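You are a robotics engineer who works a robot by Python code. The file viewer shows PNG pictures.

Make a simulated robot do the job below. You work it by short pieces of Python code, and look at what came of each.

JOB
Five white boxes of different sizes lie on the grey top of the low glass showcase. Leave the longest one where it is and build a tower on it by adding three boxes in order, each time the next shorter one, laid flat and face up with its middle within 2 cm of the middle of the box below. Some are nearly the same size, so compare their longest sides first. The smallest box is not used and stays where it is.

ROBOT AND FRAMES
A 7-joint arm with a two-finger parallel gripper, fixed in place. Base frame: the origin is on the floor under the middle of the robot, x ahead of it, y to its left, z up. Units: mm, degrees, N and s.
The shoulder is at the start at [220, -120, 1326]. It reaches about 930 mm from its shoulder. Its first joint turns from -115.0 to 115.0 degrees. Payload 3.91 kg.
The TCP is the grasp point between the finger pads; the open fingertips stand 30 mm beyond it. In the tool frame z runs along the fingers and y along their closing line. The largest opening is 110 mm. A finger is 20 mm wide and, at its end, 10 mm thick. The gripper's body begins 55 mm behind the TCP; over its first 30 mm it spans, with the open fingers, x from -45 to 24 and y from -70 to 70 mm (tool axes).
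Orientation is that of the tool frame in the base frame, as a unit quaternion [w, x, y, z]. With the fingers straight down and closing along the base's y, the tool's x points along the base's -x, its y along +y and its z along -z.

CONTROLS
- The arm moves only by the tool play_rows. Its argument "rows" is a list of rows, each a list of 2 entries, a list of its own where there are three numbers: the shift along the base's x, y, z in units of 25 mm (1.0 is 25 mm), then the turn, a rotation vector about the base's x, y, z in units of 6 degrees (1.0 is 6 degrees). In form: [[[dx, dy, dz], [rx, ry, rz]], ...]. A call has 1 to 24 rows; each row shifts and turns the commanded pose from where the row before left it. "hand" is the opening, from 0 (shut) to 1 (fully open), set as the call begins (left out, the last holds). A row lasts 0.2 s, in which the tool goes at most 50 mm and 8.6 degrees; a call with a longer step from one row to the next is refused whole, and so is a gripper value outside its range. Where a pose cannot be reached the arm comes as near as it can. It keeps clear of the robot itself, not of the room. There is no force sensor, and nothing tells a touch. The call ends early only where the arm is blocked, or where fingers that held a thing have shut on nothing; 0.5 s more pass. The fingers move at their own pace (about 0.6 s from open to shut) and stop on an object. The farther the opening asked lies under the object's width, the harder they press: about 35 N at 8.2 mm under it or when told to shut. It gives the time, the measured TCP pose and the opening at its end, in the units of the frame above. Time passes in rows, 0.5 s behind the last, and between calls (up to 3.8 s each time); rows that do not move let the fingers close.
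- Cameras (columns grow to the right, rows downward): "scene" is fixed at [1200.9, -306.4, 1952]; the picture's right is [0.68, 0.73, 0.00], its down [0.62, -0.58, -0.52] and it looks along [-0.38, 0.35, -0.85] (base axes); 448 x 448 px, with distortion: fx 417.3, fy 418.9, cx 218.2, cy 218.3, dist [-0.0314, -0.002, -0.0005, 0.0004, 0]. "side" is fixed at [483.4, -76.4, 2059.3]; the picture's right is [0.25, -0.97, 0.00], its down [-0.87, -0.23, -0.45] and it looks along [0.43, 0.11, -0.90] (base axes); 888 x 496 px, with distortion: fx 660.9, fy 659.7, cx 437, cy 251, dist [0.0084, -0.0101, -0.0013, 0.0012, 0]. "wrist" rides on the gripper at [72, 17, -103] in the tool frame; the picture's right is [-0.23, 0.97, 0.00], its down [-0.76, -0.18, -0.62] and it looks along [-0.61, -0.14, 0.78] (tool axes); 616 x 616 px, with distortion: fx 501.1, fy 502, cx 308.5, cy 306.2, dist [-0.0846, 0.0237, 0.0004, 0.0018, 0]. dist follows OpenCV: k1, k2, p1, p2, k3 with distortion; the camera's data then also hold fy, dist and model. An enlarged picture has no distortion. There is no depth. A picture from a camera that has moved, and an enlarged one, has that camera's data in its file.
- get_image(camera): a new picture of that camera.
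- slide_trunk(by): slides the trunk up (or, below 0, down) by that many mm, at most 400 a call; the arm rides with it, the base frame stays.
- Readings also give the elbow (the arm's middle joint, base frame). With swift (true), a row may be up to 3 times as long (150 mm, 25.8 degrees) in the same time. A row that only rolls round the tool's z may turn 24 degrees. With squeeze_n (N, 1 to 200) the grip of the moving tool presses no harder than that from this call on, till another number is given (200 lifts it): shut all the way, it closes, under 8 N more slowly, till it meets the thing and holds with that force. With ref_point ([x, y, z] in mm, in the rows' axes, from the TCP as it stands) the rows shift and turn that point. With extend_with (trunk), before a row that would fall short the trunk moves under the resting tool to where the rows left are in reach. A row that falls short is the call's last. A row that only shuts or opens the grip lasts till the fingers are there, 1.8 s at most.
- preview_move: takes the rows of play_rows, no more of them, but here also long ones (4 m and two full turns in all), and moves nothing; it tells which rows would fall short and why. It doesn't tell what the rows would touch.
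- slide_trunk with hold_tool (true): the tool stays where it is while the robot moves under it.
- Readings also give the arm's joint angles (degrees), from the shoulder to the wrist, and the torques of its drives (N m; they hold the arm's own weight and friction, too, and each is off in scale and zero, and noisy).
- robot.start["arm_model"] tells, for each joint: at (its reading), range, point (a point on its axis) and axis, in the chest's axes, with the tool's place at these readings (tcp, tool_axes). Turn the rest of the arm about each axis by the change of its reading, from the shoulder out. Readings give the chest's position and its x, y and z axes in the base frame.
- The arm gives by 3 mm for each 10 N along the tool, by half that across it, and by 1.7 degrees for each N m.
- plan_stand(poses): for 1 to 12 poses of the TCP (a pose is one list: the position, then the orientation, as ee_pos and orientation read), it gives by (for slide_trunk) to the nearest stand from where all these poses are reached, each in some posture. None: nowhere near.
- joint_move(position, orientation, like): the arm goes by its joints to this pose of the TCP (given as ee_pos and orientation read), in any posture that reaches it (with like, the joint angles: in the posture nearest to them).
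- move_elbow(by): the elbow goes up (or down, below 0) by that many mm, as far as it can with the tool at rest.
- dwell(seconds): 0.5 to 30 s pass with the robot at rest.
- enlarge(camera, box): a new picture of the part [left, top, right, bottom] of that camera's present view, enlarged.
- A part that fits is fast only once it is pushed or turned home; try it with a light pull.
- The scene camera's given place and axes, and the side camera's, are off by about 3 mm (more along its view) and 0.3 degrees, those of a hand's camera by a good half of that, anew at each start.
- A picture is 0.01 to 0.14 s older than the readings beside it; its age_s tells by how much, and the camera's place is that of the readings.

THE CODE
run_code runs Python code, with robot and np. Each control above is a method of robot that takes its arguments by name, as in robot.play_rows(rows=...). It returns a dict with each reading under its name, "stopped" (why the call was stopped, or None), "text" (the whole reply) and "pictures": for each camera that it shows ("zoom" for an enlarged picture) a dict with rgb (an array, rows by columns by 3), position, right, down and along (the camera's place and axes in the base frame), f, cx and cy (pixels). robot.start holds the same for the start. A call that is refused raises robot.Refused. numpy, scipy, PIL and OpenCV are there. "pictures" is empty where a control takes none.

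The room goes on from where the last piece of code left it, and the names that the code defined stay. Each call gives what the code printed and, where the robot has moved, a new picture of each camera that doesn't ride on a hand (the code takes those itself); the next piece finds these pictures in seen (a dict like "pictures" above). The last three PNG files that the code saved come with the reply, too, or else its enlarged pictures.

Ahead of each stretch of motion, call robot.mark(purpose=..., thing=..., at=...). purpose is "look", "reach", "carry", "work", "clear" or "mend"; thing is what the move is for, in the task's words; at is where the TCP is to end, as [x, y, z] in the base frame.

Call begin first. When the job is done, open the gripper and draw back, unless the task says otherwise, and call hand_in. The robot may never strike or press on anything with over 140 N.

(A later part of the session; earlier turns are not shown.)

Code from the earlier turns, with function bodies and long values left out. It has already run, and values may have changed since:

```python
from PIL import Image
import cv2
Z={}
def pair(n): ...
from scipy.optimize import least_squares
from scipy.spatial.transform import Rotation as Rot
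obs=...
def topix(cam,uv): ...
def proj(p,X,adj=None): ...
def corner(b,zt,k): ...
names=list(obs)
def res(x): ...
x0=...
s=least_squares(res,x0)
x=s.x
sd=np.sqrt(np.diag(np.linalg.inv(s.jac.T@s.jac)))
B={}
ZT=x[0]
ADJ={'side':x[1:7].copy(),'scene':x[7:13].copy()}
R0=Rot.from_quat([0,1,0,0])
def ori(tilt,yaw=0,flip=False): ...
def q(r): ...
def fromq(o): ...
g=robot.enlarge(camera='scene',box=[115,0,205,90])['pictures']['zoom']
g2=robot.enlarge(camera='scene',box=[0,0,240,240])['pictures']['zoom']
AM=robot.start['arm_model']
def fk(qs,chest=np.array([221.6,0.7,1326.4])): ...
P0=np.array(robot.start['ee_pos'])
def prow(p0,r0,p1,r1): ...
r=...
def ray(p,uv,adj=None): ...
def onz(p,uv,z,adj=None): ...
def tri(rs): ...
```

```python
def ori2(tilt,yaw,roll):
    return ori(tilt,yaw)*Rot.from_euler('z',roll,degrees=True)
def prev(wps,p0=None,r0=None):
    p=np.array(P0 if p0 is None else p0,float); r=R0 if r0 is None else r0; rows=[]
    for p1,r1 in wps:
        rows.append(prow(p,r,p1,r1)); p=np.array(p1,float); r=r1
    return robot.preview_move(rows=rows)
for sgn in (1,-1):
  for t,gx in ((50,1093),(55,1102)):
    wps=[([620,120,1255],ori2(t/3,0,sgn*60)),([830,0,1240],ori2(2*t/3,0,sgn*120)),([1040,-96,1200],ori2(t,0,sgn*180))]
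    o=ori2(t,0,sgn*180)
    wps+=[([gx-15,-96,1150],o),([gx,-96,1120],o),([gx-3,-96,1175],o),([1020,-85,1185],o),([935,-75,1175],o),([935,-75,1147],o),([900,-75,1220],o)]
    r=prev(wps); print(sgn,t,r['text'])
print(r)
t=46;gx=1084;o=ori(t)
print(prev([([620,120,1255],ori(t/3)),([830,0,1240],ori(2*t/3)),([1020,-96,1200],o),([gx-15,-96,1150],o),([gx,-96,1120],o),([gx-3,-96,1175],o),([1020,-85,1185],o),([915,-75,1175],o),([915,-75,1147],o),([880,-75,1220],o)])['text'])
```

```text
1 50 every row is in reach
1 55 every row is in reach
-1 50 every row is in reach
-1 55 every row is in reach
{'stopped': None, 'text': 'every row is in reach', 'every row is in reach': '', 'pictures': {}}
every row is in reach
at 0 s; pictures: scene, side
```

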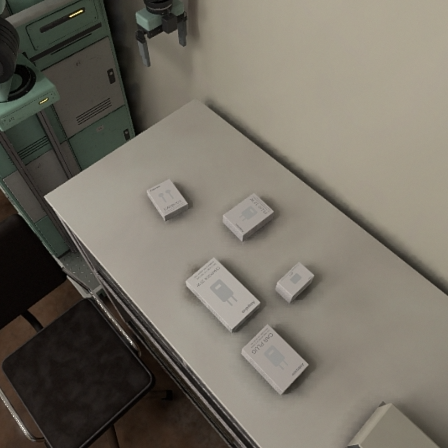

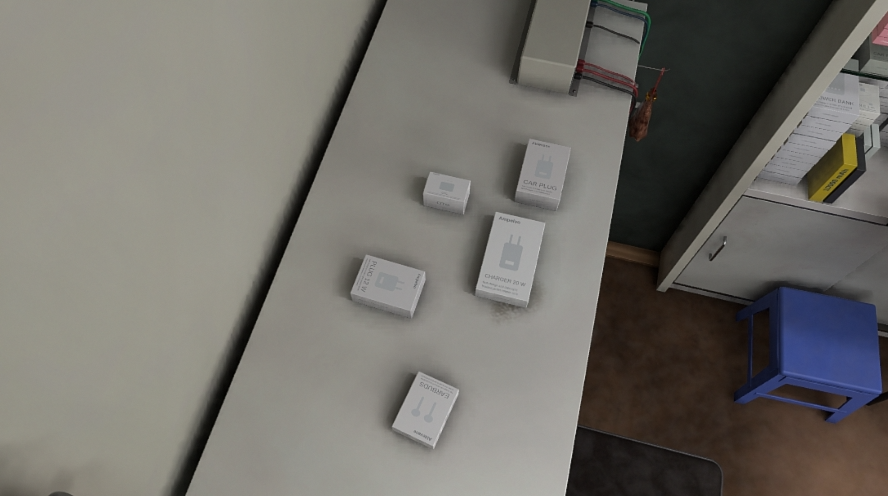

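```python
CMD={'p':P0.copy(),'r':R0}
def sample(fn,vmax=45,wmax=8.45,ramp_in=(0.45,0.8),ramp_out=(0.8,0.45)):
    ss=np.linspace(0,1,801); P=[fn(s) for s in ss]
    c=[0]
    for (a,ra),(b,rb) in zip(P[:-1],P[1:]):
        c.append(c[-1]+max(np.linalg.norm(b-a)/vmax,np.degrees((rb*ra.inv()).magnitude())/wmax,1e-9))
    c=np.array(c)
    nmid=max(0,int(np.ceil(c[-1]-sum(ramp_in)-sum(ramp_out))))
    w=np.array(list(ramp_in)+[1]*nmid+list(ramp_out)); cs=np.cumsum(w)/w.sum()*c[-1]
    return [fn(float(np.interp(v,c,ss))) for v in cs]
def torows(wps):
    p,r=CMD['p'],CMD['r']; rows=[]
    for p1,r1 in wps:
        rows.append(prow(p,r,p1,r1)); p=np.array(p1,float); r=r1
    return rows
def play(wps,**kw):
    global LAST
    r=robot.play_rows(rows=torows(wps),**kw); LAST=r
    CMD['p']=np.array(wps[-1][0],float); CMD['r']=wps[-1][1]
    print(r['text']); print('stopped',r['stopped'],'err',np.array(r['ee_pos'])-CMD['p'],np.degrees((fromq(r['orientation'])*CMD['r'].inv()).as_rotvec()))
    return r
def bez(pts,s):
    pts=[np.array(p,float) for p in pts]
    while len(pts)>1: pts=[a*(1-s)+b*s for a,b in zip(pts[:-1],pts[1:])]
    return pts[0]
PRE=np.array([1062,-96,1190.])
f1=lambda s:(bez([P0,[640,90,1262],[900,-70,1245],PRE],s),ori2(50*s**2,0,180*s))
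w1=sample(f1); rows=torows(w1); print(len(rows))
SH=np.array([220.7,-119.2,1326.8])
for (p,r),row in zip(w1,rows):
    wr=p-205*r.as_matrix()[:,2]
    print(p,round(np.linalg.norm(row[0])*25,1),round(np.linalg.norm(row[1])*6,2),round(np.linalg.norm(wr-SH)))
print(robot.preview_move(rows=rows)['text'])
# hand's black block, from the start picture
def onx(p,uv,x,adj=None):
    o,d=ray(p,uv,adj); return o+d*(x-o[0])/d[0]
for nm,uv,xx in (('block low near',(528,342),465.3),('block low far',(620,293),465.3),('rail low',(346,388),444.3),('tipR',(358,657),430.3),('tipL',(684,468),430.3),('tipL back',(638,436),410.3)):
    print(nm,onx(g,np.array(uv)/2-.25,xx,ADJ['scene'])-P0)
```

```text
24
[ 434.18  226.23 1263.85] 16.6 3.78 430
[ 459.1   209.86 1263.49] 29.8 6.72 430
[ 490.59  189.35 1262.85] 37.6 8.39 432
[ 522.37  168.88 1261.98] 37.8 8.39 437
[ 554.33  148.56 1260.87] 37.9 8.39 445
[ 586.37  128.48 1259.52] 37.8 8.39 454
[ 618.38  108.75 1257.91] 37.6 8.39 466
[ 650.27   89.46 1256.02] 37.3 8.39 478
[ 681.94   70.71 1253.86] 36.9 8.39 492
[ 713.28   52.57 1251.42] 36.3 8.39 507
[ 744.22   35.14 1248.68] 35.6 8.39 523
[ 774.66   18.5  1245.65] 34.8 8.39 538
[ 804.53    2.71 1242.31] 33.9 8.39 553
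[ 833.74  -12.15 1238.67] 33.0 8.39 569
[ 862.23  -26.02 1234.71] 31.9 8.39 584
[ 889.92  -38.84 1230.44] 30.8 8.39 598
[ 916.77  -50.55 1225.86] 29.6 8.39 612
[ 942.7   -61.11 1220.95] 28.4 8.39 625
[ 967.67  -70.47 1215.73] 27.2 8.39 637
[ 991.62  -78.59 1210.19] 25.9 8.39 649
[1014.52  -85.43 1204.34] 24.6 8.39 661
[1036.33  -90.97 1198.16] 23.3 8.39 671
[1052.97  -94.43 1193.  ] 17.8 6.71 680
[1062.  -96. 1190.] 9.6 3.78 685
every row is in reach
block low near [ 45.   -18.68  65.93]
block low far [45.   10.58 65.43]
rail low [ 24.   -59.1   62.11]
tipR [ 10.   -59.78 -24.18]
tipL [ 10.    52.85 -24.01]
tipL back [-10.    53.34 -24.89]
at 0 s; pictures: scene, side
```

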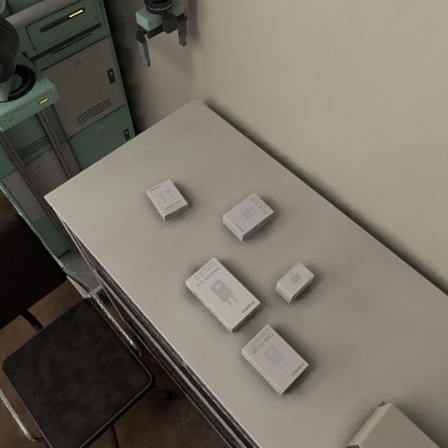

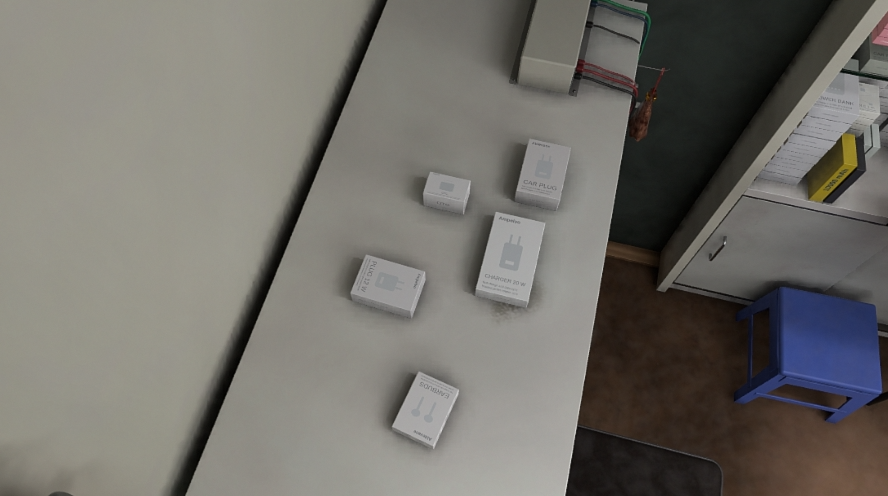

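```python
robot.mark(purpose='reach',thing='second longest box (CAR PLUG)',at=[1103,-96,1119])
r=play(w1,hand=1.0)
W1=robot.get_image(camera='wrist')['pictures']['wrist']
Image.fromarray(cv2.resize(W1['rgb'],None,fx=2,fy=2,interpolation=cv2.INTER_CUBIC)).save('w1.png')
print({k:v for k,v in W1.items() if k!='rgb'})
```

```text
time_s: 5.8
ee_pos: [1061.4, -95.9, 1191.6]
orientation: [-0.002, 0.906, 0.0, 0.423]
grip_width: 109.9
joint angles: [-11.6, 68.2, -24.4, 50.9, 50.2, 16.9, 149.9]
joint torques: [-1.49, -27.63, -2.89, -6.21, 0.07, -0.65, -0.05]
elbow: [585.9, -62.0, 1437.3]
joints allow a turn about the tool's z of: [30.0, -360.0]
trunk travel left (down, up): [-901.0, 89.0]
chest position: [222.2, -1.2, 1325.4]
chest axes: [[1.0, 0.0, -0.0013], [0.0, 1.0, 0.0004], [0.0013, -0.0004, 1.0]]
stopped None err [-0.6  0.1  1.6] [ 0.21 -0.05  0.1 ]
{'position': array([1028.5, -112.1, 1312.6]), 'right': array([-0.14, -0.97, -0.18]), 'down': array([-0.97,  0.17, -0.18]), 'along': array([ 0.21,  0.14, -0.97]), 'f': 501.1, 'cx': 308.5, 'cy': 306.2, 'fy': 502.0, 'dist': array([-0.08,  0.02,  0.  ,  0.  ,  0.  ]), 'model': 'radial', 'age_s': 0.035}
at 6 s; pictures: scene, side, w1.png
```

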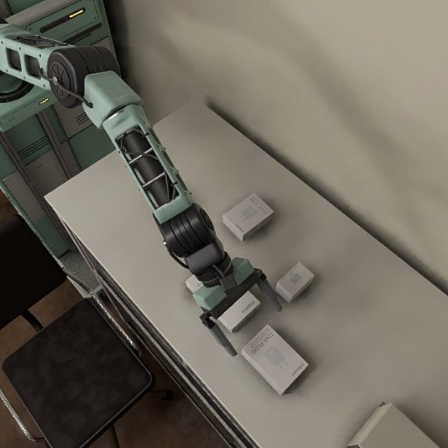

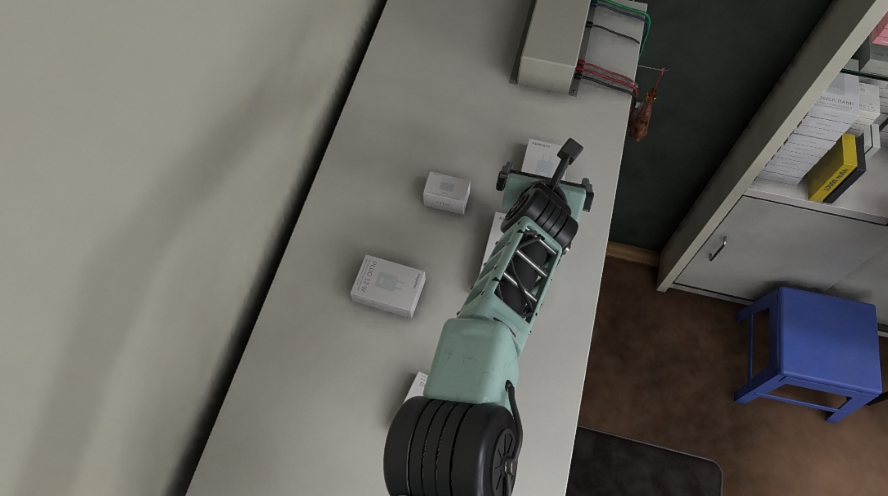

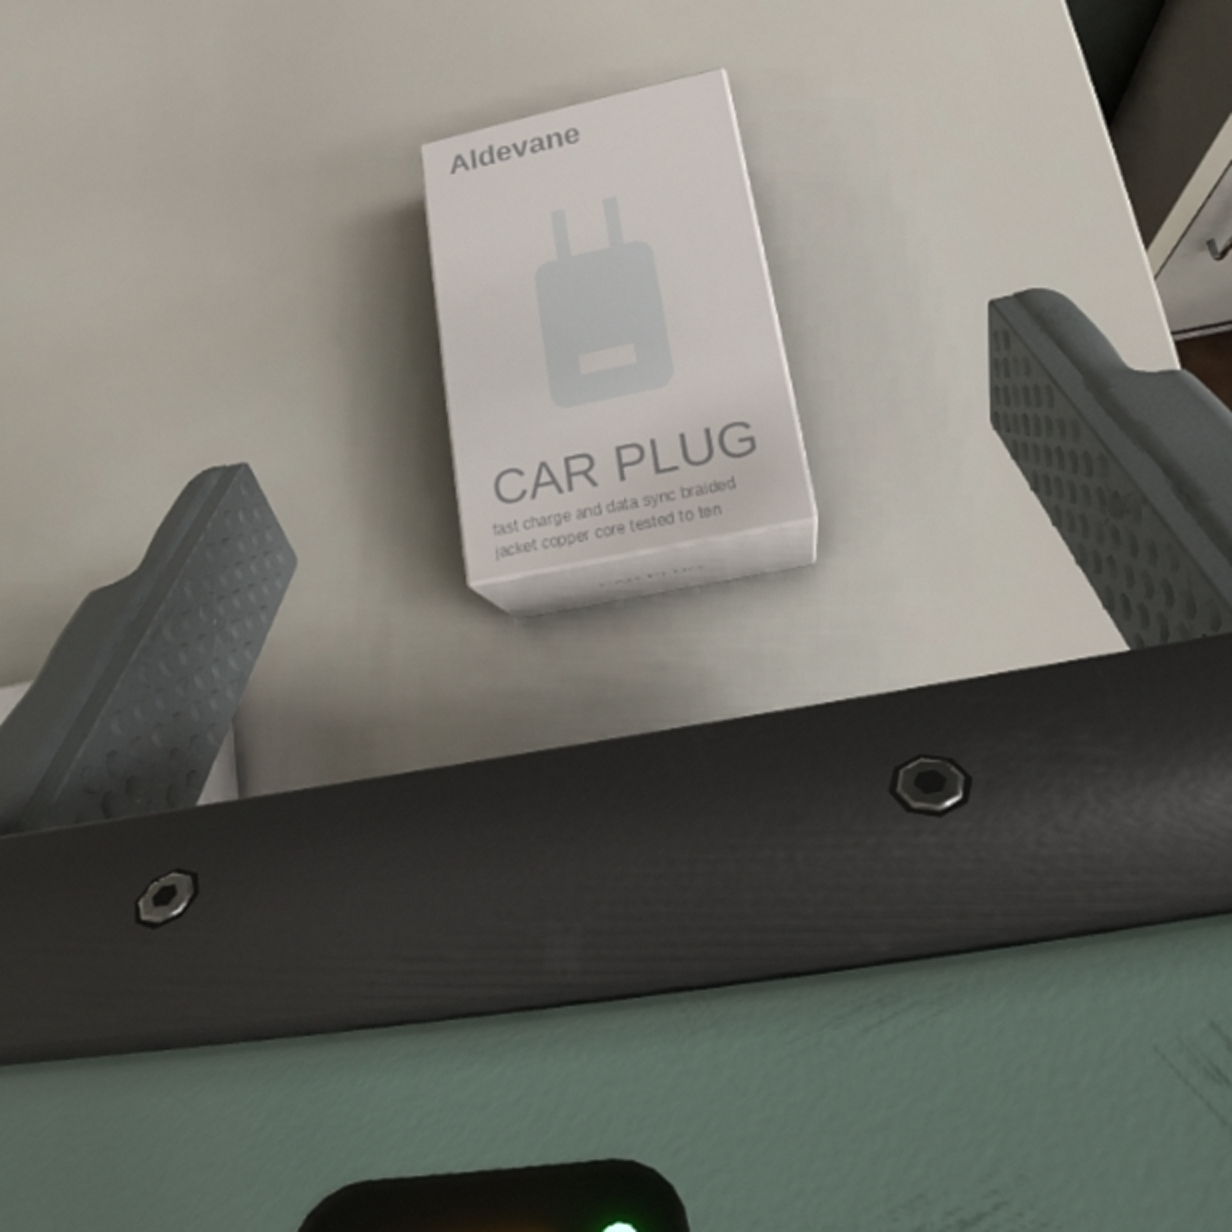

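```python
S1=robot.enlarge(camera='scene',box=[205,280,295,370])['pictures']['zoom']
POSE1=(np.array(LAST['ee_pos']),fromq(LAST['orientation']))
Image.fromarray(cv2.resize(S1['rgb'],None,fx=2,fy=2,interpolation=cv2.INTER_CUBIC)).save('s1.png')
for sx in (10,-10):
    for sy in (55,-55):
        print(sx,sy,proj(S1,POSE1[0]+POSE1[1].apply([sx,sy,30]),ADJ['scene'])*2+.5)
```

```text
10 55 [345.24 713.18]
10 -55 [751.64 312.54]
-10 55 [293.66 682.18]
-10 -55 [693.51 291.9 ]
at 6 s; pictures: s1.png
```

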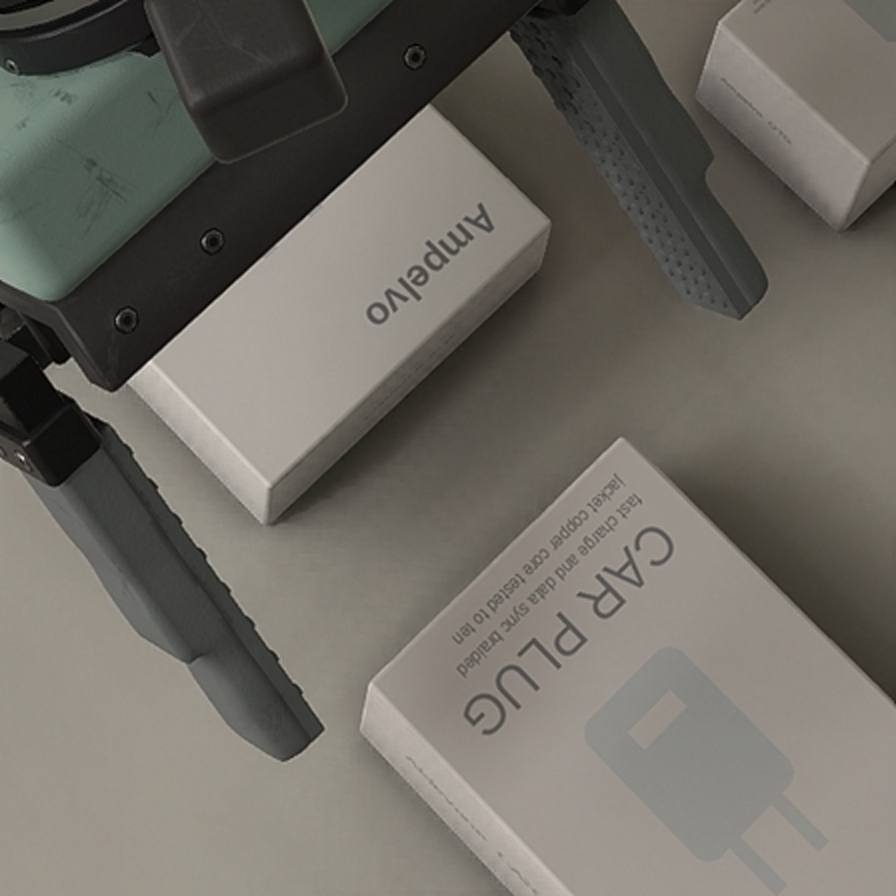

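```python
def h2(uv): return (np.array(uv,float)+.5)/2-.5
def undist(p,uv):
    if 'dist' not in p: return np.array(uv,float)
    K=np.array([[p['f'],0,p['cx']],[0,p['fy'],p['cy']],[0,0,1]])
    n=cv2.undistortPoints(np.array([[uv]],float),K,np.array(p['dist']))[0,0]
    return n*p['f']+[p['cx'],p['cy']]
def wadj(p,a):
    Rm=np.array([p['right'],p['down'],p['along']]); return np.r_[a[:3]@Rm,a[3:]@Rm]
WOBS=[(W1,'car',dict(TL=(421,145),TR=(725,67),BR=(817,515),BL=(467,585),bBL=(513,616),bBR=(816,563)))]
FOBS=[(S1,'scene',POSE1,{(1,1):(324,730),(1,-1):(741,320),(-1,-1):(688,302)}),
      (g,'scene',(P0,R0),{(-1,-1):(358,657),(-1,1):(684,468),(1,1):(638,436)}),
      (W1,'wrist',POSE1,{(1,1):(989,300),(-1,1):(991,422),(1,-1):(246,463),(-1,-1):(297,562)})]
def res2(x,verbose=False):
    out=list(res(x[:43])); wa=x[43:49]; fg=x[49:52]; adj={'side':x[1:7],'scene':x[7:13]}
    for p,n,d in WOBS:
        i=names.index(n); b=x[13+6*i:19+6*i]
        for k,uv in d.items():
            e=proj(p,corner(b,x[0],k),wadj(p,wa))-undist(p,h2(uv)); out+=list(e/0.8)
            if verbose: print(n,k,e)
    for p,cam,(pp,rr),d in FOBS:
        for (sx,sy),uv in d.items():
            X=pp+rr.apply([sx*fg[0],sy*fg[1],fg[2]])
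            e=proj(p,X,wadj(p,wa) if cam=='wrist' else adj[cam])-undist(p,h2(uv)); out+=list(e/(1.2 if cam=='wrist' else 2))
            if verbose: print(cam,sx,sy,e)
    out+=list(wa[:3]/1.8)+list(wa[3:]/0.18)+list((fg-[10,55,30])/[1,1,0.7])
    return np.array(out)
s=least_squares(res2,np.r_[x[:43],np.zeros(6),10,55,30]); X2=s.x
sd=np.sqrt(np.diag(np.linalg.inv(s.jac.T@s.jac))); res2(X2,True)
print('zt',X2[0],sd[0],'adj',X2[1:13],X2[43:])
for i,n in enumerate(names): B[n]=X2[13+6*i:19+6*i].copy(); print(n,B[n],sd[13+6*i:19+6*i])
ZT=X2[0]; ADJ={'side':X2[1:7].copy(),'scene':X2[7:13].copy()}; WA=X2[43:49].copy()
```

```text
car TL [-0.72 -0.51]
car TR [-0.32 -0.3 ]
car BR [0.15 1.61]
car BL [ 0.41 -0.25]
car bBL [1.43 0.21]
car bBR [-0.67 -0.73]
scene 1 1 [-0.07 -0.41]
scene 1 -1 [ 0.15 -0.48]
scene -1 -1 [-1.49 -1.69]
scene -1 -1 [0.55 0.51]
scene -1 1 [-0.19  1.46]
scene 1 1 [-0.14  0.92]
wrist 1 1 [0.23 0.79]
wrist -1 1 [-0.14  0.4 ]
wrist 1 -1 [-0.16 -0.87]
wrist -1 -1 [-0.14 -0.77]
zt 1079.9886919319877 1.111909949602332 adj [ 0.56  1.52 -2.28  0.08 -0.12  0.11 -2.05  5.21 -4.44 -0.02 -0.07  0.01] [ 1.46  0.63 -0.69  0.17 -0.    0.08  9.64 55.98 30.02]
charger [966.62 -70.5   -0.02 143.96  83.18  27.43] [0.54 0.32 0.09 0.37 0.28 0.45]
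car [1136.31  -90.47    0.01  108.7    73.11   36.87] [0.64 0.29 0.1  0.33 0.26 0.45]
plug [868.65 106.09 -93.03  99.04  69.84  32.86] [0.55 0.56 0.12 0.31 0.27 0.41]
ear [695.89  -1.67 170.16  88.95  65.19  24.01] [0.75 0.49 0.12 0.29 0.25 0.49]
otg [1056.55   59.29   -0.1    42.96   69.8    42.  ] [0.55 0.48 0.18 0.26 0.27 0.41]
at 6 s; pictures: none, as the robot has not moved
```

```python
G1=np.array([1103,-90.5,1117.5]); O1=ori2(55,0,180)
f=lambda s:(bez([PRE,[1085,-91,1165],[1098,-90.5,1140],G1],s),ori2(50+5*min(1,s*1.3),0,180))
w2=sample(f,vmax=20,ramp_in=(0.6,),ramp_out=(0.7,0.45,0.2))
D1=G1+np.r_[B['charger'][:2]-B['car'][:2],B['charger'][5]]
fc=lambda s:(bez([G1,G1+[0,0,55],G1+[-25,3,65],D1+[20,-2,38],D1+[0,0,28],D1],s),O1)
wc=sample(fc,vmax=25,ramp_in=(0.5,),ramp_out=(0.5,))
t=robot.preview_move(rows=torows(w2+wc))['text']; print(len(w2),len(wc),t)
if t.startswith('every'):
    r=play(w2)
    W2=robot.get_image(camera='wrist')['pictures']['wrist']; POSE2=(np.array(LAST['ee_pos']),fromq(LAST['orientation']))
    Image.fromarray(cv2.resize(W2['rgb'],None,fx=2,fy=2,interpolation=cv2.INTER_CUBIC)).save('w2.png')
```

```text
7 10 every row is in reach
time_s: 7.7
ee_pos: [1102.2, -88.8, 1118.1]
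orientation: [0.0, 0.887, 0.002, 0.462]
grip_width: 109.9
joint angles: [-9.0, 87.1, -33.0, 25.4, 49.6, 17.2, 162.8]
joint torques: [-1.05, -29.3, -1.58, -6.15, 0.03, -0.93, -0.12]
elbow: [601.1, -78.0, 1314.2]
joints allow a turn about the tool's z of: [10.0, -360.0]
trunk travel left (down, up): [-901.0, 89.0]
chest position: [222.4, -1.3, 1325.4]
chest axes: [[1.0, 0.0, -0.0014], [0.0, 1.0, 0.0004], [0.0014, -0.0004, 1.0]]
stopped None err [-0.8  1.7  0.6] [-0.11 -0.03  0.2 ]
at 8 s; pictures: scene, side, w2.png
```

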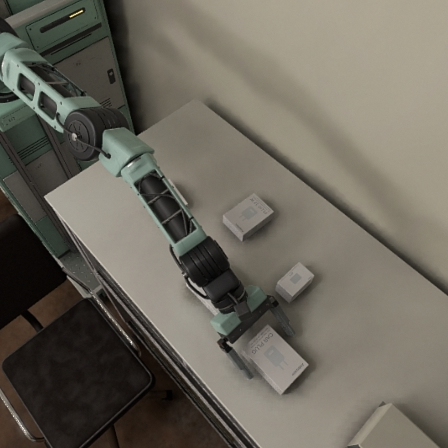

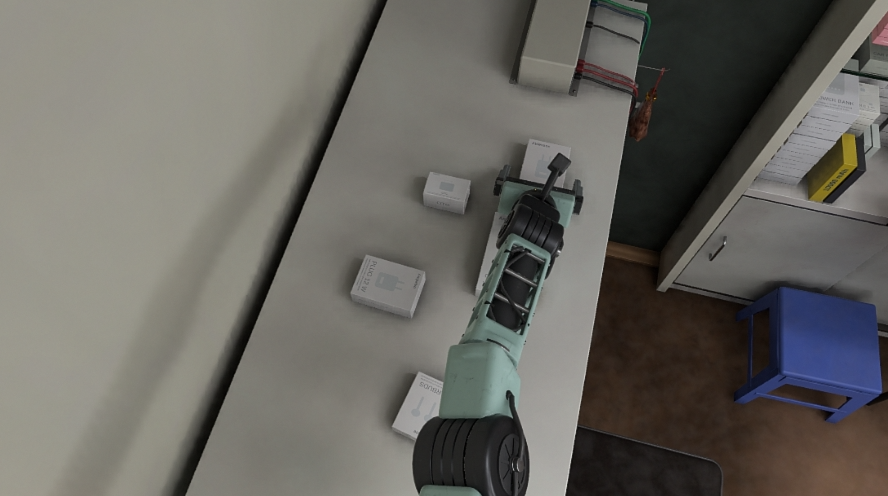

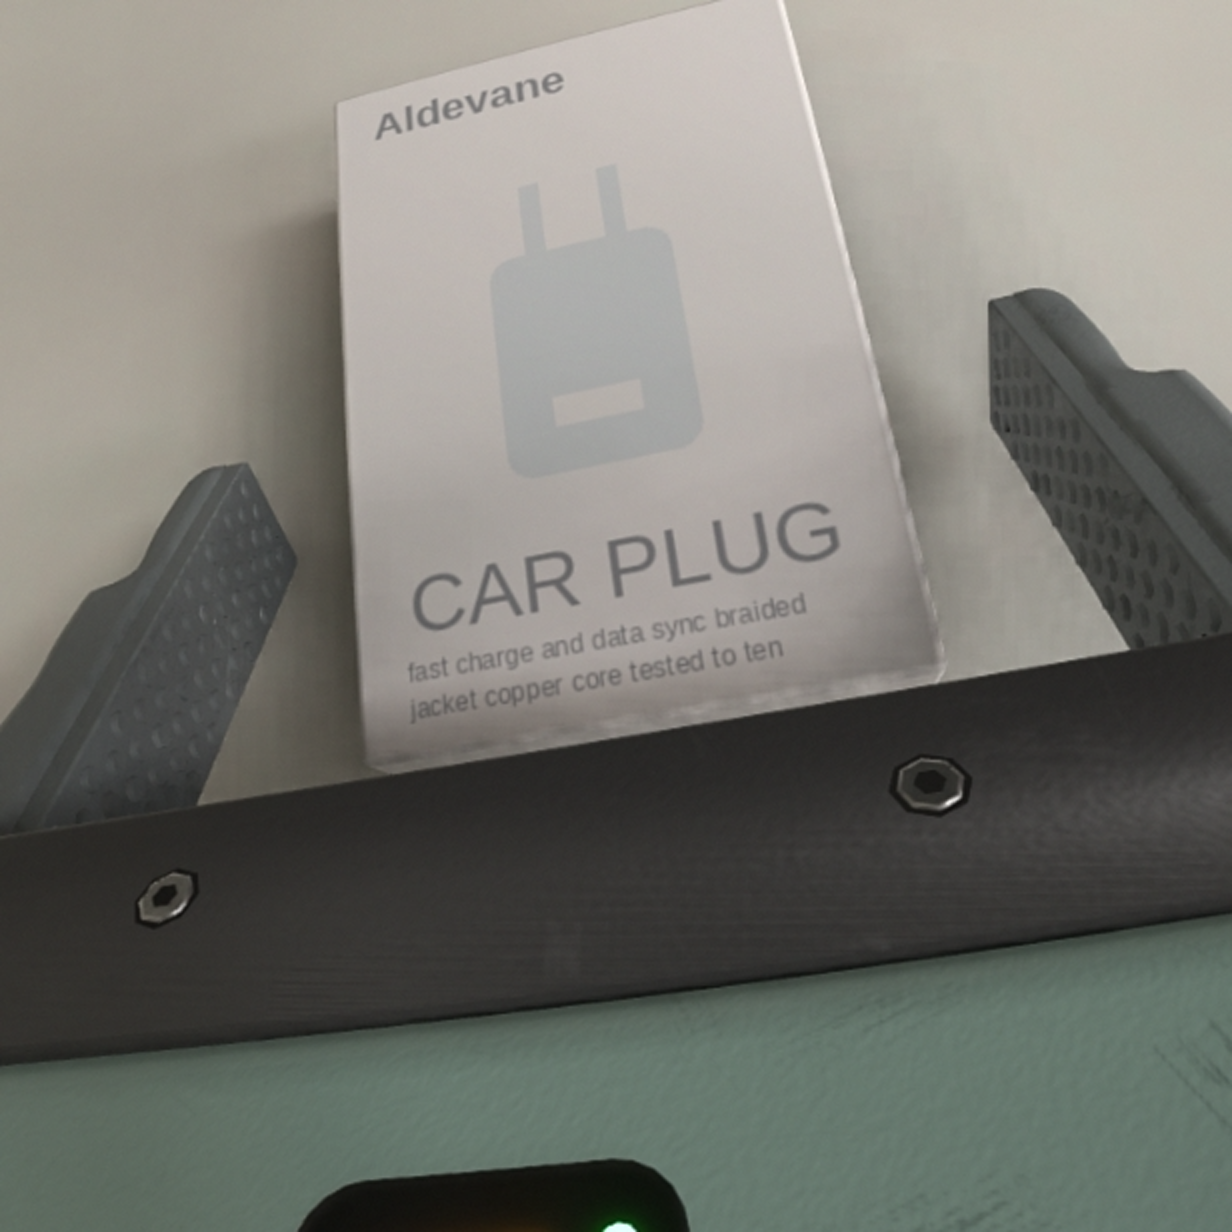

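```python
for k,uv in dict(TL=(334,104),BL=(366,764),BR=(945,664)).items():
    print(k,proj(W2,corner(B['car'],ZT,k),wadj(W2,WA))-undist(W2,h2(uv)))
def hold(): return [(CMD['p'].copy(),CMD['r'])]
def wshot(name):
    W=robot.get_image(camera='wrist')['pictures']['wrist']
    Image.fromarray(cv2.resize(W['rgb'],None,fx=2,fy=2,interpolation=cv2.INTER_CUBIC)).save(name); return W
r=play(hold(),hand=0.0)
W3=wshot('w3.png'); POSE3=(np.array(LAST['ee_pos']),fromq(LAST['orientation']))
fc=lambda s:(bez([G1,G1+[0,0,60],G1+[-25,3,72],D1+[15,-2,42],D1+[0,0,14]],s),O1)
wc=sample(fc,vmax=24,ramp_in=(0.4,0.8),ramp_out=(0.7,0.35))
for p,_ in wc: print(p, 'near end x',round(p[0]-21,1),'bottom z',round(p[2]-37.5,1))
print(robot.preview_move(rows=torows(wc+[(D1,O1)]))['text'])
```

```text
TL [0.12 5.64]
BL [-1.45  6.84]
BR [-0.95  9.53]
time_s: 9.0
ee_pos: [1101.7, -89.6, 1118.8]
orientation: [0.0, 0.887, 0.002, 0.462]
grip_width: 70.6
joint angles: [-9.1, 86.9, -32.7, 25.8, 49.6, 17.1, 162.5]
joint torques: [-1.8, -27.9, -1.78, -5.21, 0.05, -0.53, -0.01]
elbow: [600.6, -82.2, 1315.8]
joints allow a turn about the tool's z of: [10.0, -360.0]
trunk travel left (down, up): [-901.0, 89.0]
chest position: [222.3, -1.3, 1325.4]
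chest axes: [[1.0, 0.0, -0.0013], [0.0, 1.0, 0.0004], [0.0013, -0.0004, 1.0]]
stopped None err [-1.3  0.9  1.3] [-0.11 -0.03  0.2 ]
[1102.73  -90.47 1126.76] near end x 1081.7 bottom z 1089.3
[1099.58  -90.09 1144.97] near end x 1078.6 bottom z 1107.5
[1087.02  -88.62 1164.01] near end x 1066.0 bottom z 1126.5
[1066.76  -86.25 1174.68] near end x 1045.8 bottom z 1137.2
[1044.28  -83.63 1179.45] near end x 1023.3 bottom z 1142.0
[1021.34  -80.95 1180.95] near end x 1000.3 bottom z 1143.4
[ 998.35  -78.26 1180.18] near end x 977.3 bottom z 1142.7
[ 975.52  -75.58 1177.36] near end x 954.5 bottom z 1139.9
[ 953.2   -72.95 1171.83] near end x 932.2 bottom z 1134.3
[ 938.76  -71.21 1164.8 ] near end x 917.8 bottom z 1127.3
[ 933.3   -70.53 1158.93] near end x 912.3 bottom z 1121.4
every row is in reach
at 9 s; pictures: scene, side, w3.png
```

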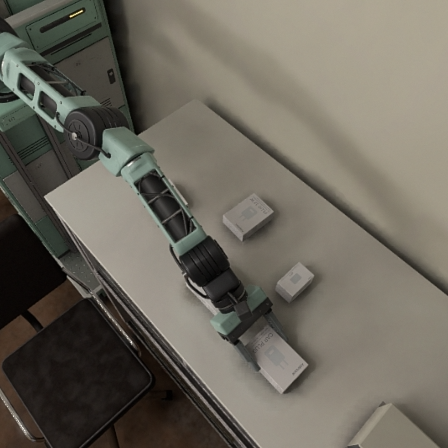

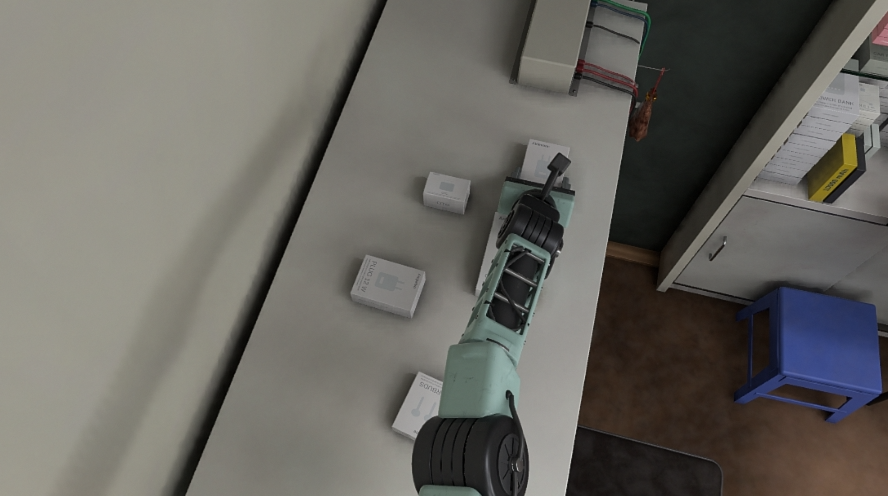

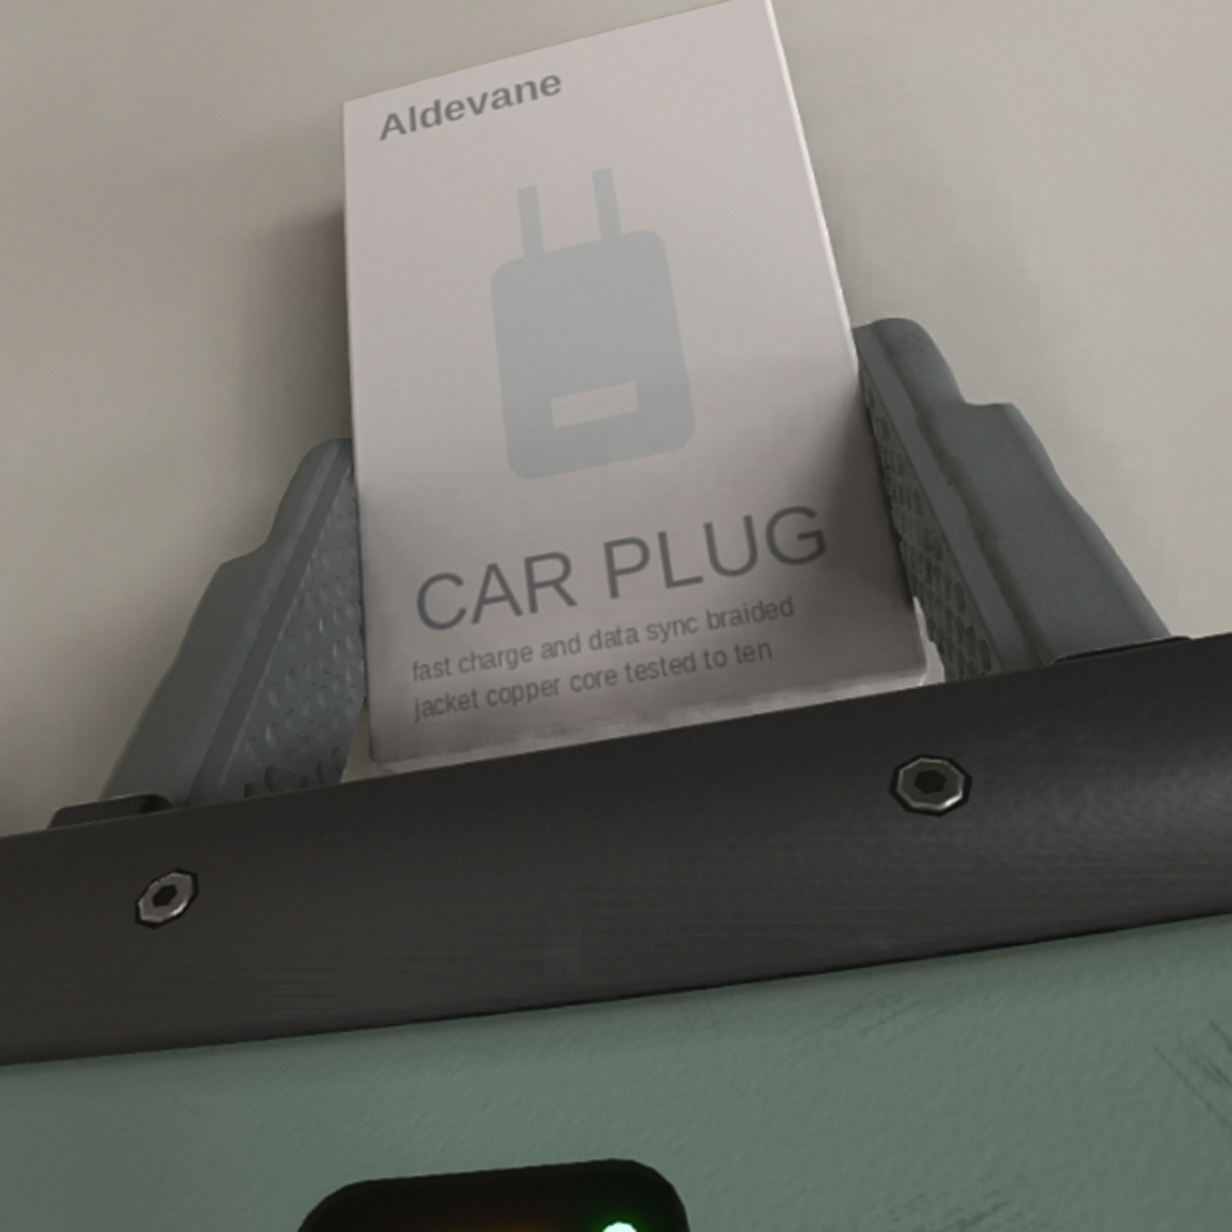

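```python
robot.mark(purpose='carry',thing='second longest box (CAR PLUG) onto the longest box',at=[float(v) for v in D1])
r=play(wc)
W4=wshot('w4.png'); POSE4=(np.array(LAST['ee_pos']),fromq(LAST['orientation']))
S4=robot.enlarge(camera='scene',box=[178,245,268,335])['pictures']['zoom']
Image.fromarray(cv2.resize(S4['rgb'],None,fx=2,fy=2,interpolation=cv2.INTER_CUBIC)).save('s4.png')
```

```text
time_s: 11.6
ee_pos: [931.8, -73.2, 1159.6]
orientation: [0.0, 0.887, 0.002, 0.462]
grip_width: 70.6
joint angles: [9.7, 53.6, 21.7, 93.9, 30.4, -25.5, 139.5]
joint torques: [-1.14, -24.04, 3.76, -5.59, -0.39, -0.74, -0.04]
elbow: [548.1, -164.3, 1522.6]
joints allow a turn about the tool's z of: [120.0, -360.0]
trunk travel left (down, up): [-901.0, 89.0]
chest position: [222.2, -1.4, 1325.6]
chest axes: [[1.0, 0.0, -0.0013], [0.0, 1.0, 0.0005], [0.0013, -0.0005, 1.0]]
stopped None err [-1.5  -2.67  0.67] [-0.11 -0.03  0.2 ]
at 12 s; pictures: scene, side, w4.png, s4.png
```

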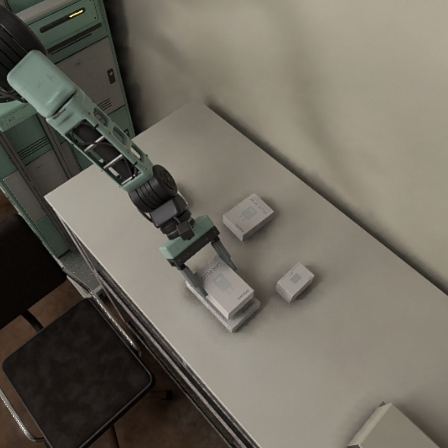

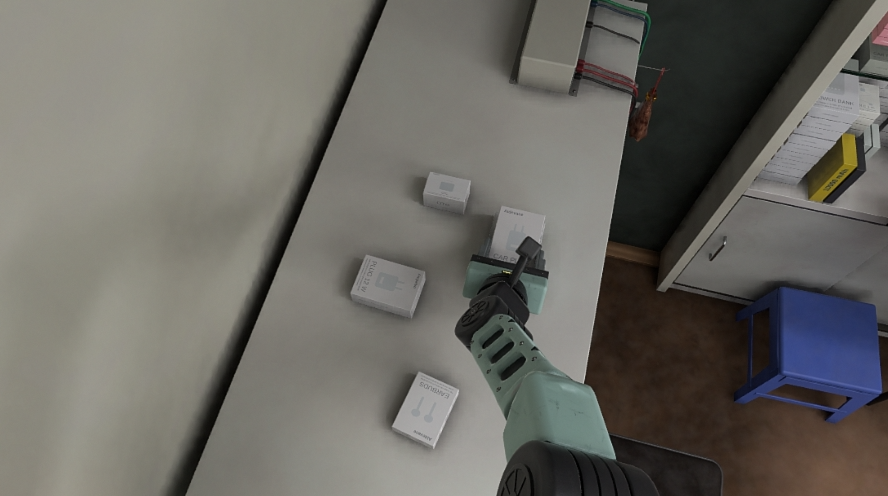

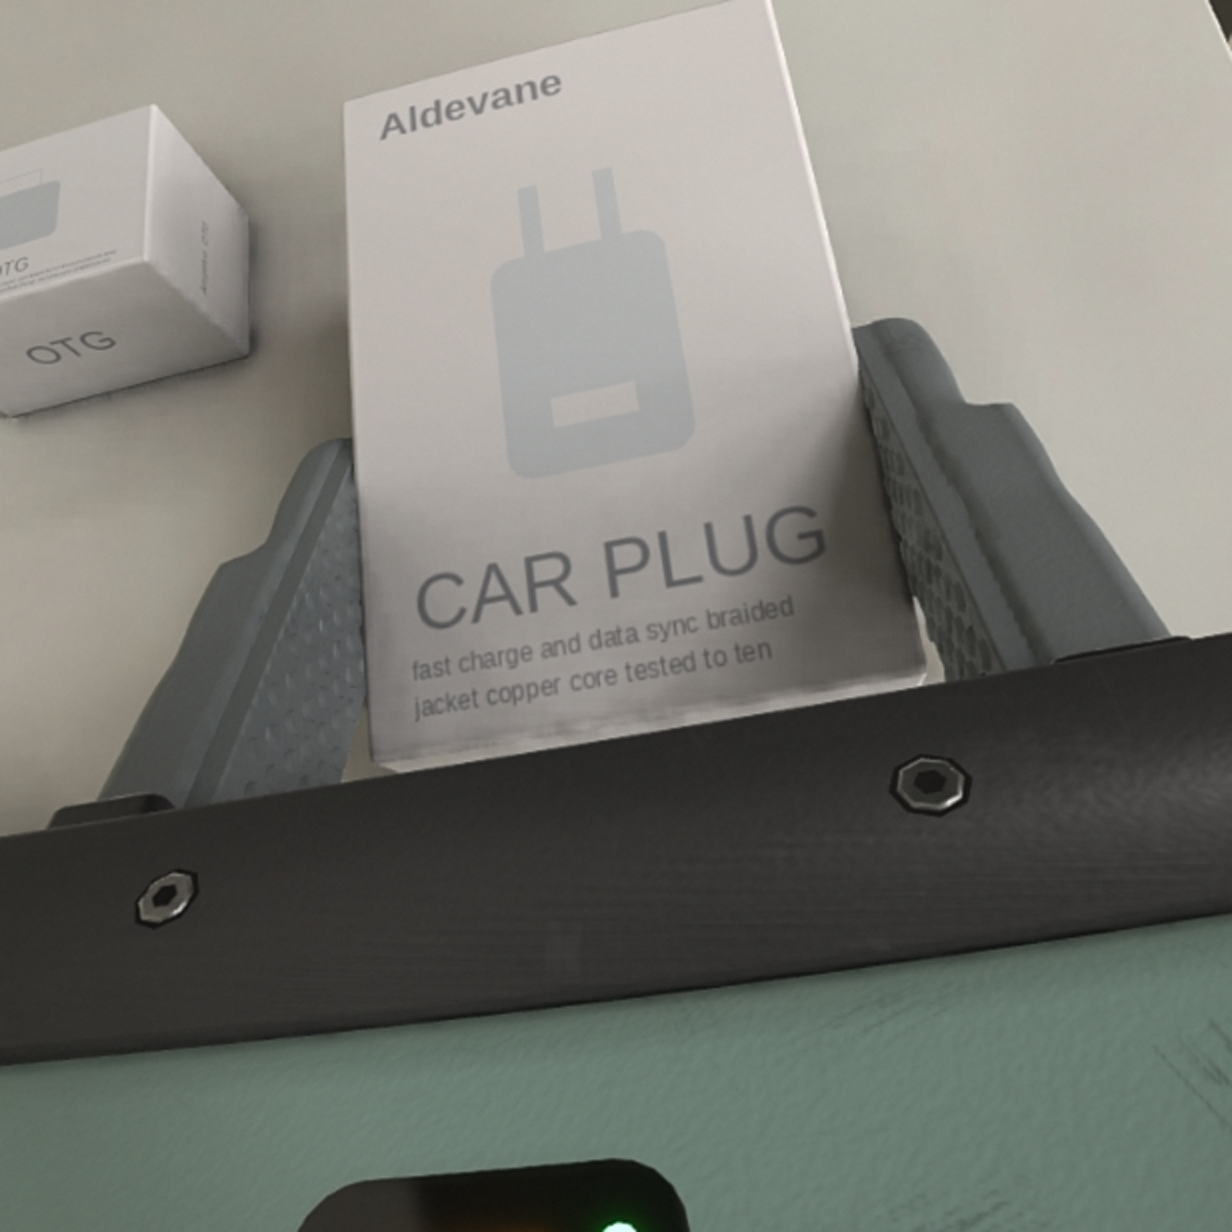

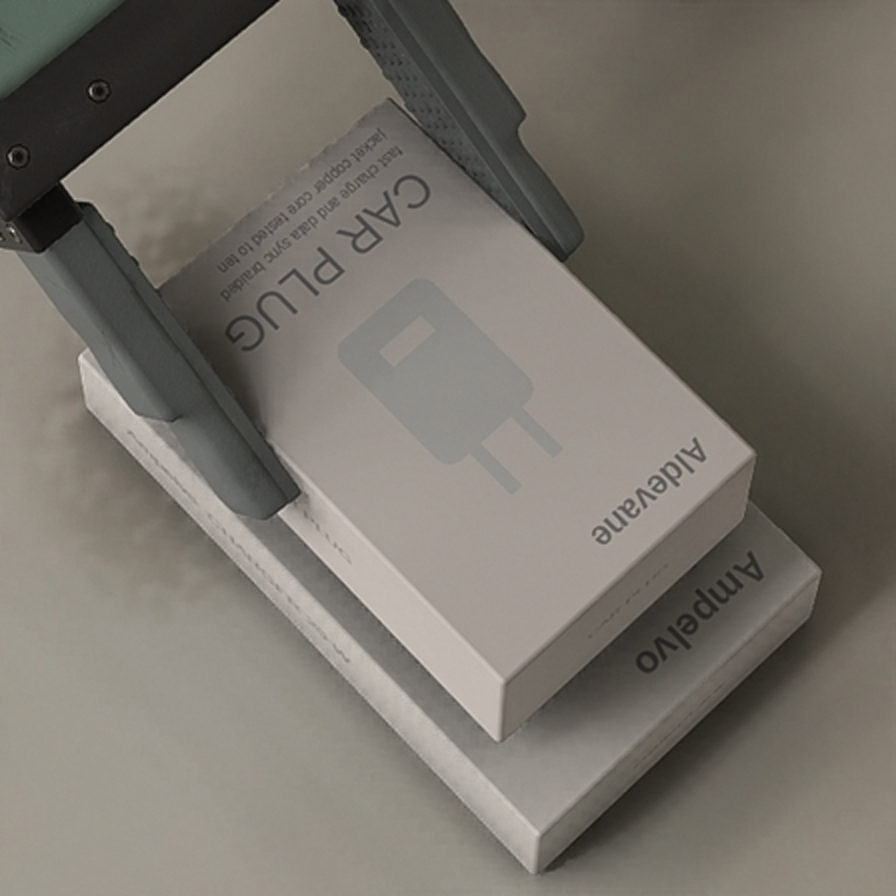

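```python
zt_=ZT+B['car'][5]+POSE4[0][2]-POSE3[0][2]
pts={k:onz(S4,h2(uv),zt_,ADJ['scene']) for k,uv in dict(TL=(756,454),TR=(504,681),BL=(390,98)).items()}
print(pts,(pts['TR']+pts['BL'])/2,(pts['TL']+pts['TR'])/2)
for k,uv in dict(TL=(821,569),TR=(538,835),BR=(79,357)).items(): print(k,onz(S4,h2(uv),ZT+B['charger'][5],ADJ['scene']),corner(B['charger'],ZT,k))
T4=robot.enlarge(camera='side',box=[456,190,566,300])['pictures']['zoom']
Image.fromarray(cv2.resize(T4['rgb'],None,fx=2,fy=2,interpolation=cv2.INTER_CUBIC)).save('t4.png')
print({k:proj(T4,v,ADJ['side'])*2+.5 for k,v in pts.items()})
```

```text
{'TL': array([1022.01,  -37.21, 1157.66]), 'TR': array([1021.26, -106.96, 1157.66]), 'BL': array([ 913.21,  -36.78, 1157.66])} [ 967.23  -71.87 1157.66] [1021.63  -72.08 1157.66]
TL [1038.16  -28.78 1107.42] [1038.61  -28.94 1107.42]
TR [1038.04 -111.91 1107.42] [1038.58 -112.12 1107.42]
BR [ 894.63 -112.03 1107.42] [ 894.62 -112.06 1107.42]
{'TL': array([798.21, 140.85]), 'TR': array([1192.01,  232.69]), 'BL': array([657.24, 686.46])}
at 12 s; pictures: t4.png
```

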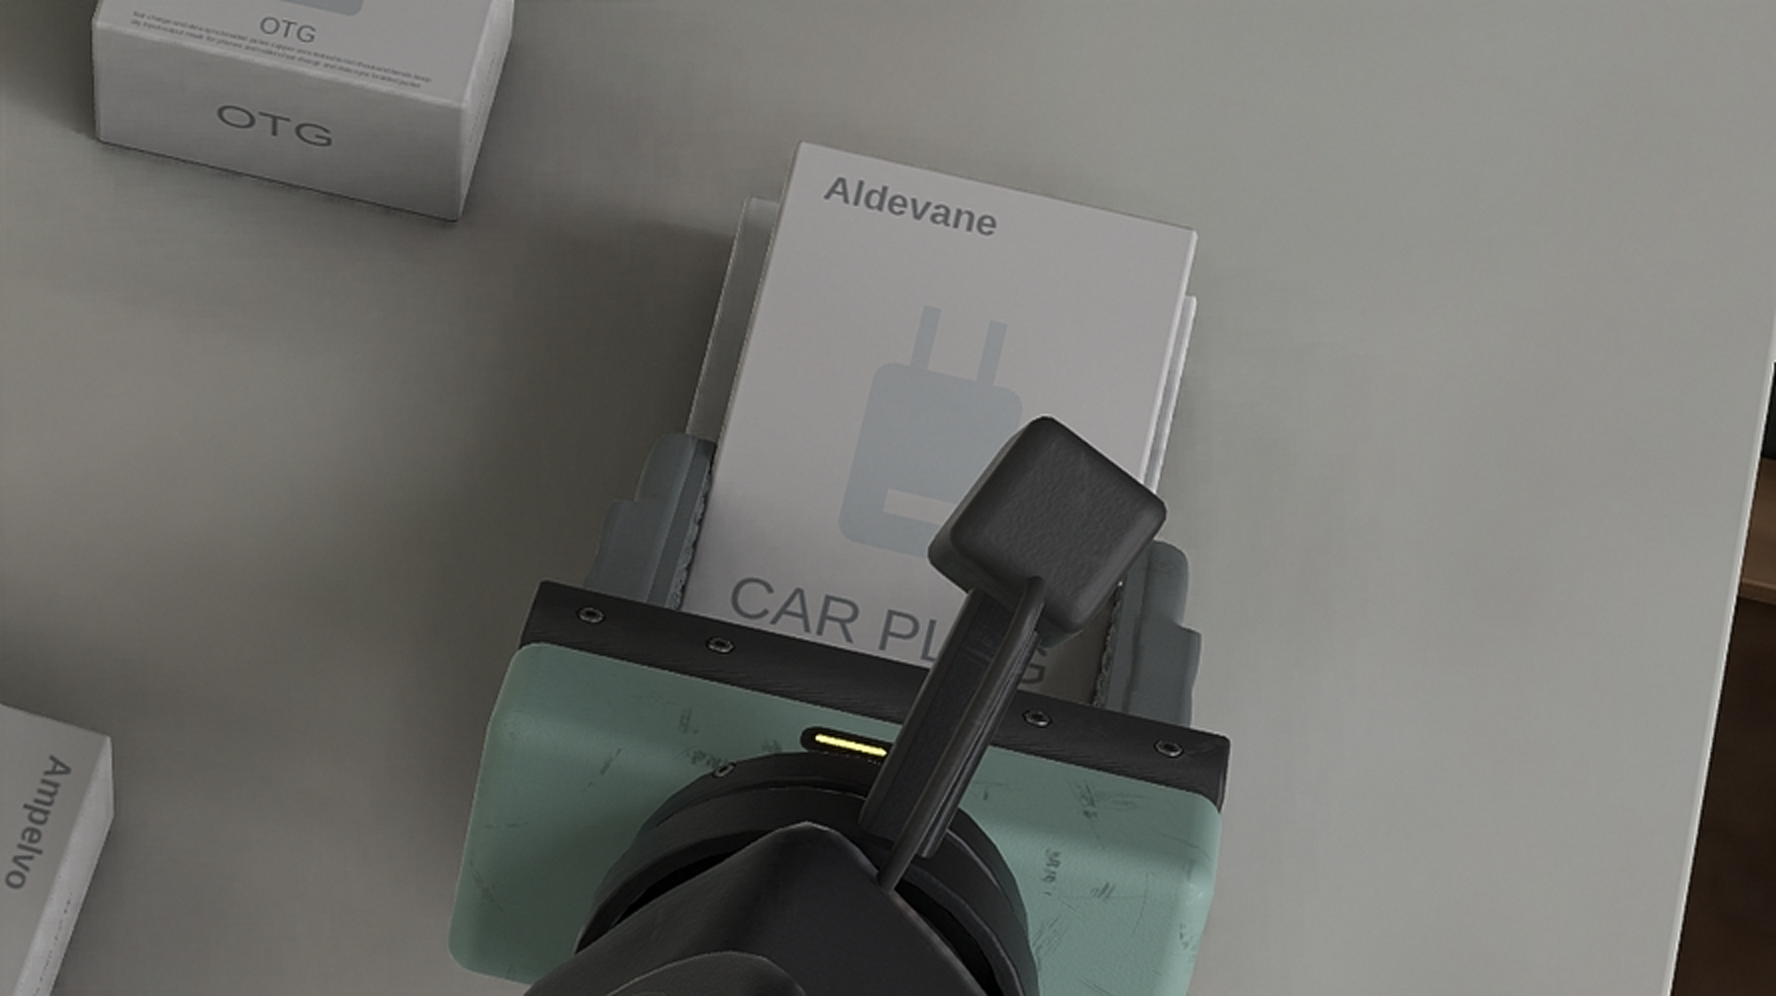

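```python
a=CMD['p'].copy(); D1=a+[-0.6,1.4,-14.3]
r=play([(a+(D1-a)*np.array([sx,sx,s]),O1) for sx,s in ((0.6,0.4),(1,0.72),(1,0.9),(1,1))])
W5=wshot('w5.png')
from scipy.spatial.transform import Slerp
def sstep(s,a=0,b=1):
    t=np.clip((s-a)/(b-a),0,1); return t*t*(3-2*t)
def slerp(r0,r1,s): return Rot.from_rotvec((r1*r0.inv()).as_rotvec()*s)*r0
bp=B['plug']; O2=ori(12,bp[2]); zz=O2.as_matrix()[:,2]
G2=np.r_[bp[:2],ZT+21.5]-18*zz
PRE2=G2+[0,3,48]
def lin(s,a,b): return float(np.clip((s-a)/(b-a),0,1))
f=lambda s:(bez([D1,D1+[-12,0,75],D1+[-30,10,100],PRE2+[0,-25,75],PRE2],s),slerp(O1,O2,sstep(s,0.02,1)))
w3=sample(f,vmax=35,ramp_in=(0.45,0.8),ramp_out=(0.7,0.35))
for p,rr in w3:
    tips=[p+rr.apply([sx,sy,30]) for sx in (-10,10) for sy in (-62,62)]
    print(p,round(np.linalg.norm(p-205*rr.as_matrix()[:,2]-SH)),'low tip',min(tips,key=lambda t:t[2]))
O2p=ori(12,0); D2=np.r_[B['charger'][:2],ZT+21.5+B['charger'][5]+B['car'][5]]-18*O2p.as_matrix()[:,2]
print(G2,D2,len(w3))
print(robot.preview_move(rows=torows(w3+[(G2,O2),(G2+[0,0,90],O2),(D2+[0,0,30],O2p),(D2,O2p)]))['text'])
```

```text
time_s: 12.6
ee_pos: [932.9, -69.2, 1147.1]
orientation: [0.001, 0.887, 0.002, 0.462]
grip_width: 70.6
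joint angles: [9.9, 55.2, 22.3, 93.7, 29.4, -27.0, 139.8]
joint torques: [-0.99, -22.63, 3.79, -4.07, -0.34, -0.38, -0.06]
elbow: [550.2, -164.9, 1514.2]
joints allow a turn about the tool's z of: [110.0, -360.0]
trunk travel left (down, up): [-901.0, 89.0]
chest position: [222.1, -1.4, 1325.6]
chest axes: [[1.0, 0.0, -0.0012], [0.0, 1.0, 0.0005], [0.0012, -0.0005, 1.0]]
stopped None err [ 0.2  -0.07  2.47] [-0.21 -0.03  0.15]
[ 930.11  -68.9  1159.38] 546 low tip [ 948.62   -6.89 1133.76]
[ 924.44  -66.14 1183.69] 544 low tip [ 937.91   -4.26 1154.83]
[ 918.92  -60.15 1199.98] 548 low tip [ 923.98    0.57 1166.35]
[ 914.25  -52.72 1209.94] 556 low tip [ 910.75    5.7  1172.27]
[ 909.87  -44.04 1216.87] 566 low tip [ 897.85   10.96 1175.94]
[ 905.63  -34.19 1221.79] 578 low tip [ 885.29   16.34 1178.46]
[ 901.45  -23.22 1225.13] 591 low tip [ 873.15   21.89 1180.31]
[ 897.28  -11.11 1227.08] 605 low tip [ 861.54   27.73 1181.72]
[ 893.09    2.17 1227.7 ] 620 low tip [ 850.58   34.02 1182.73]
[ 888.86   16.7  1226.9 ] 635 low tip [ 840.37   40.97 1183.27]
[ 884.57   32.62 1224.44] 650 low tip [ 831.03   48.88 1183.05]
[ 880.2    50.21 1219.78] 665 low tip [ 828.91   77.15 1181.21]
[ 875.73   70.03 1211.65] 681 low tip [ 819.46   89.02 1175.34]
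[ 871.17   93.59 1195.71] 698 low tip [ 810.98  104.44 1162.49]
[ 869.12  108.11 1177.73] 706 low tip [ 807.56  115.39 1146.09]
[ 868.84  112.83 1167.1 ] 707 low tip [ 807.12  119.64 1135.67]
[ 868.84  109.83 1119.1 ] [ 962.87  -70.5  1183.39] 16
every row is in reach
at 13 s; pictures: scene, side, w5.png
```

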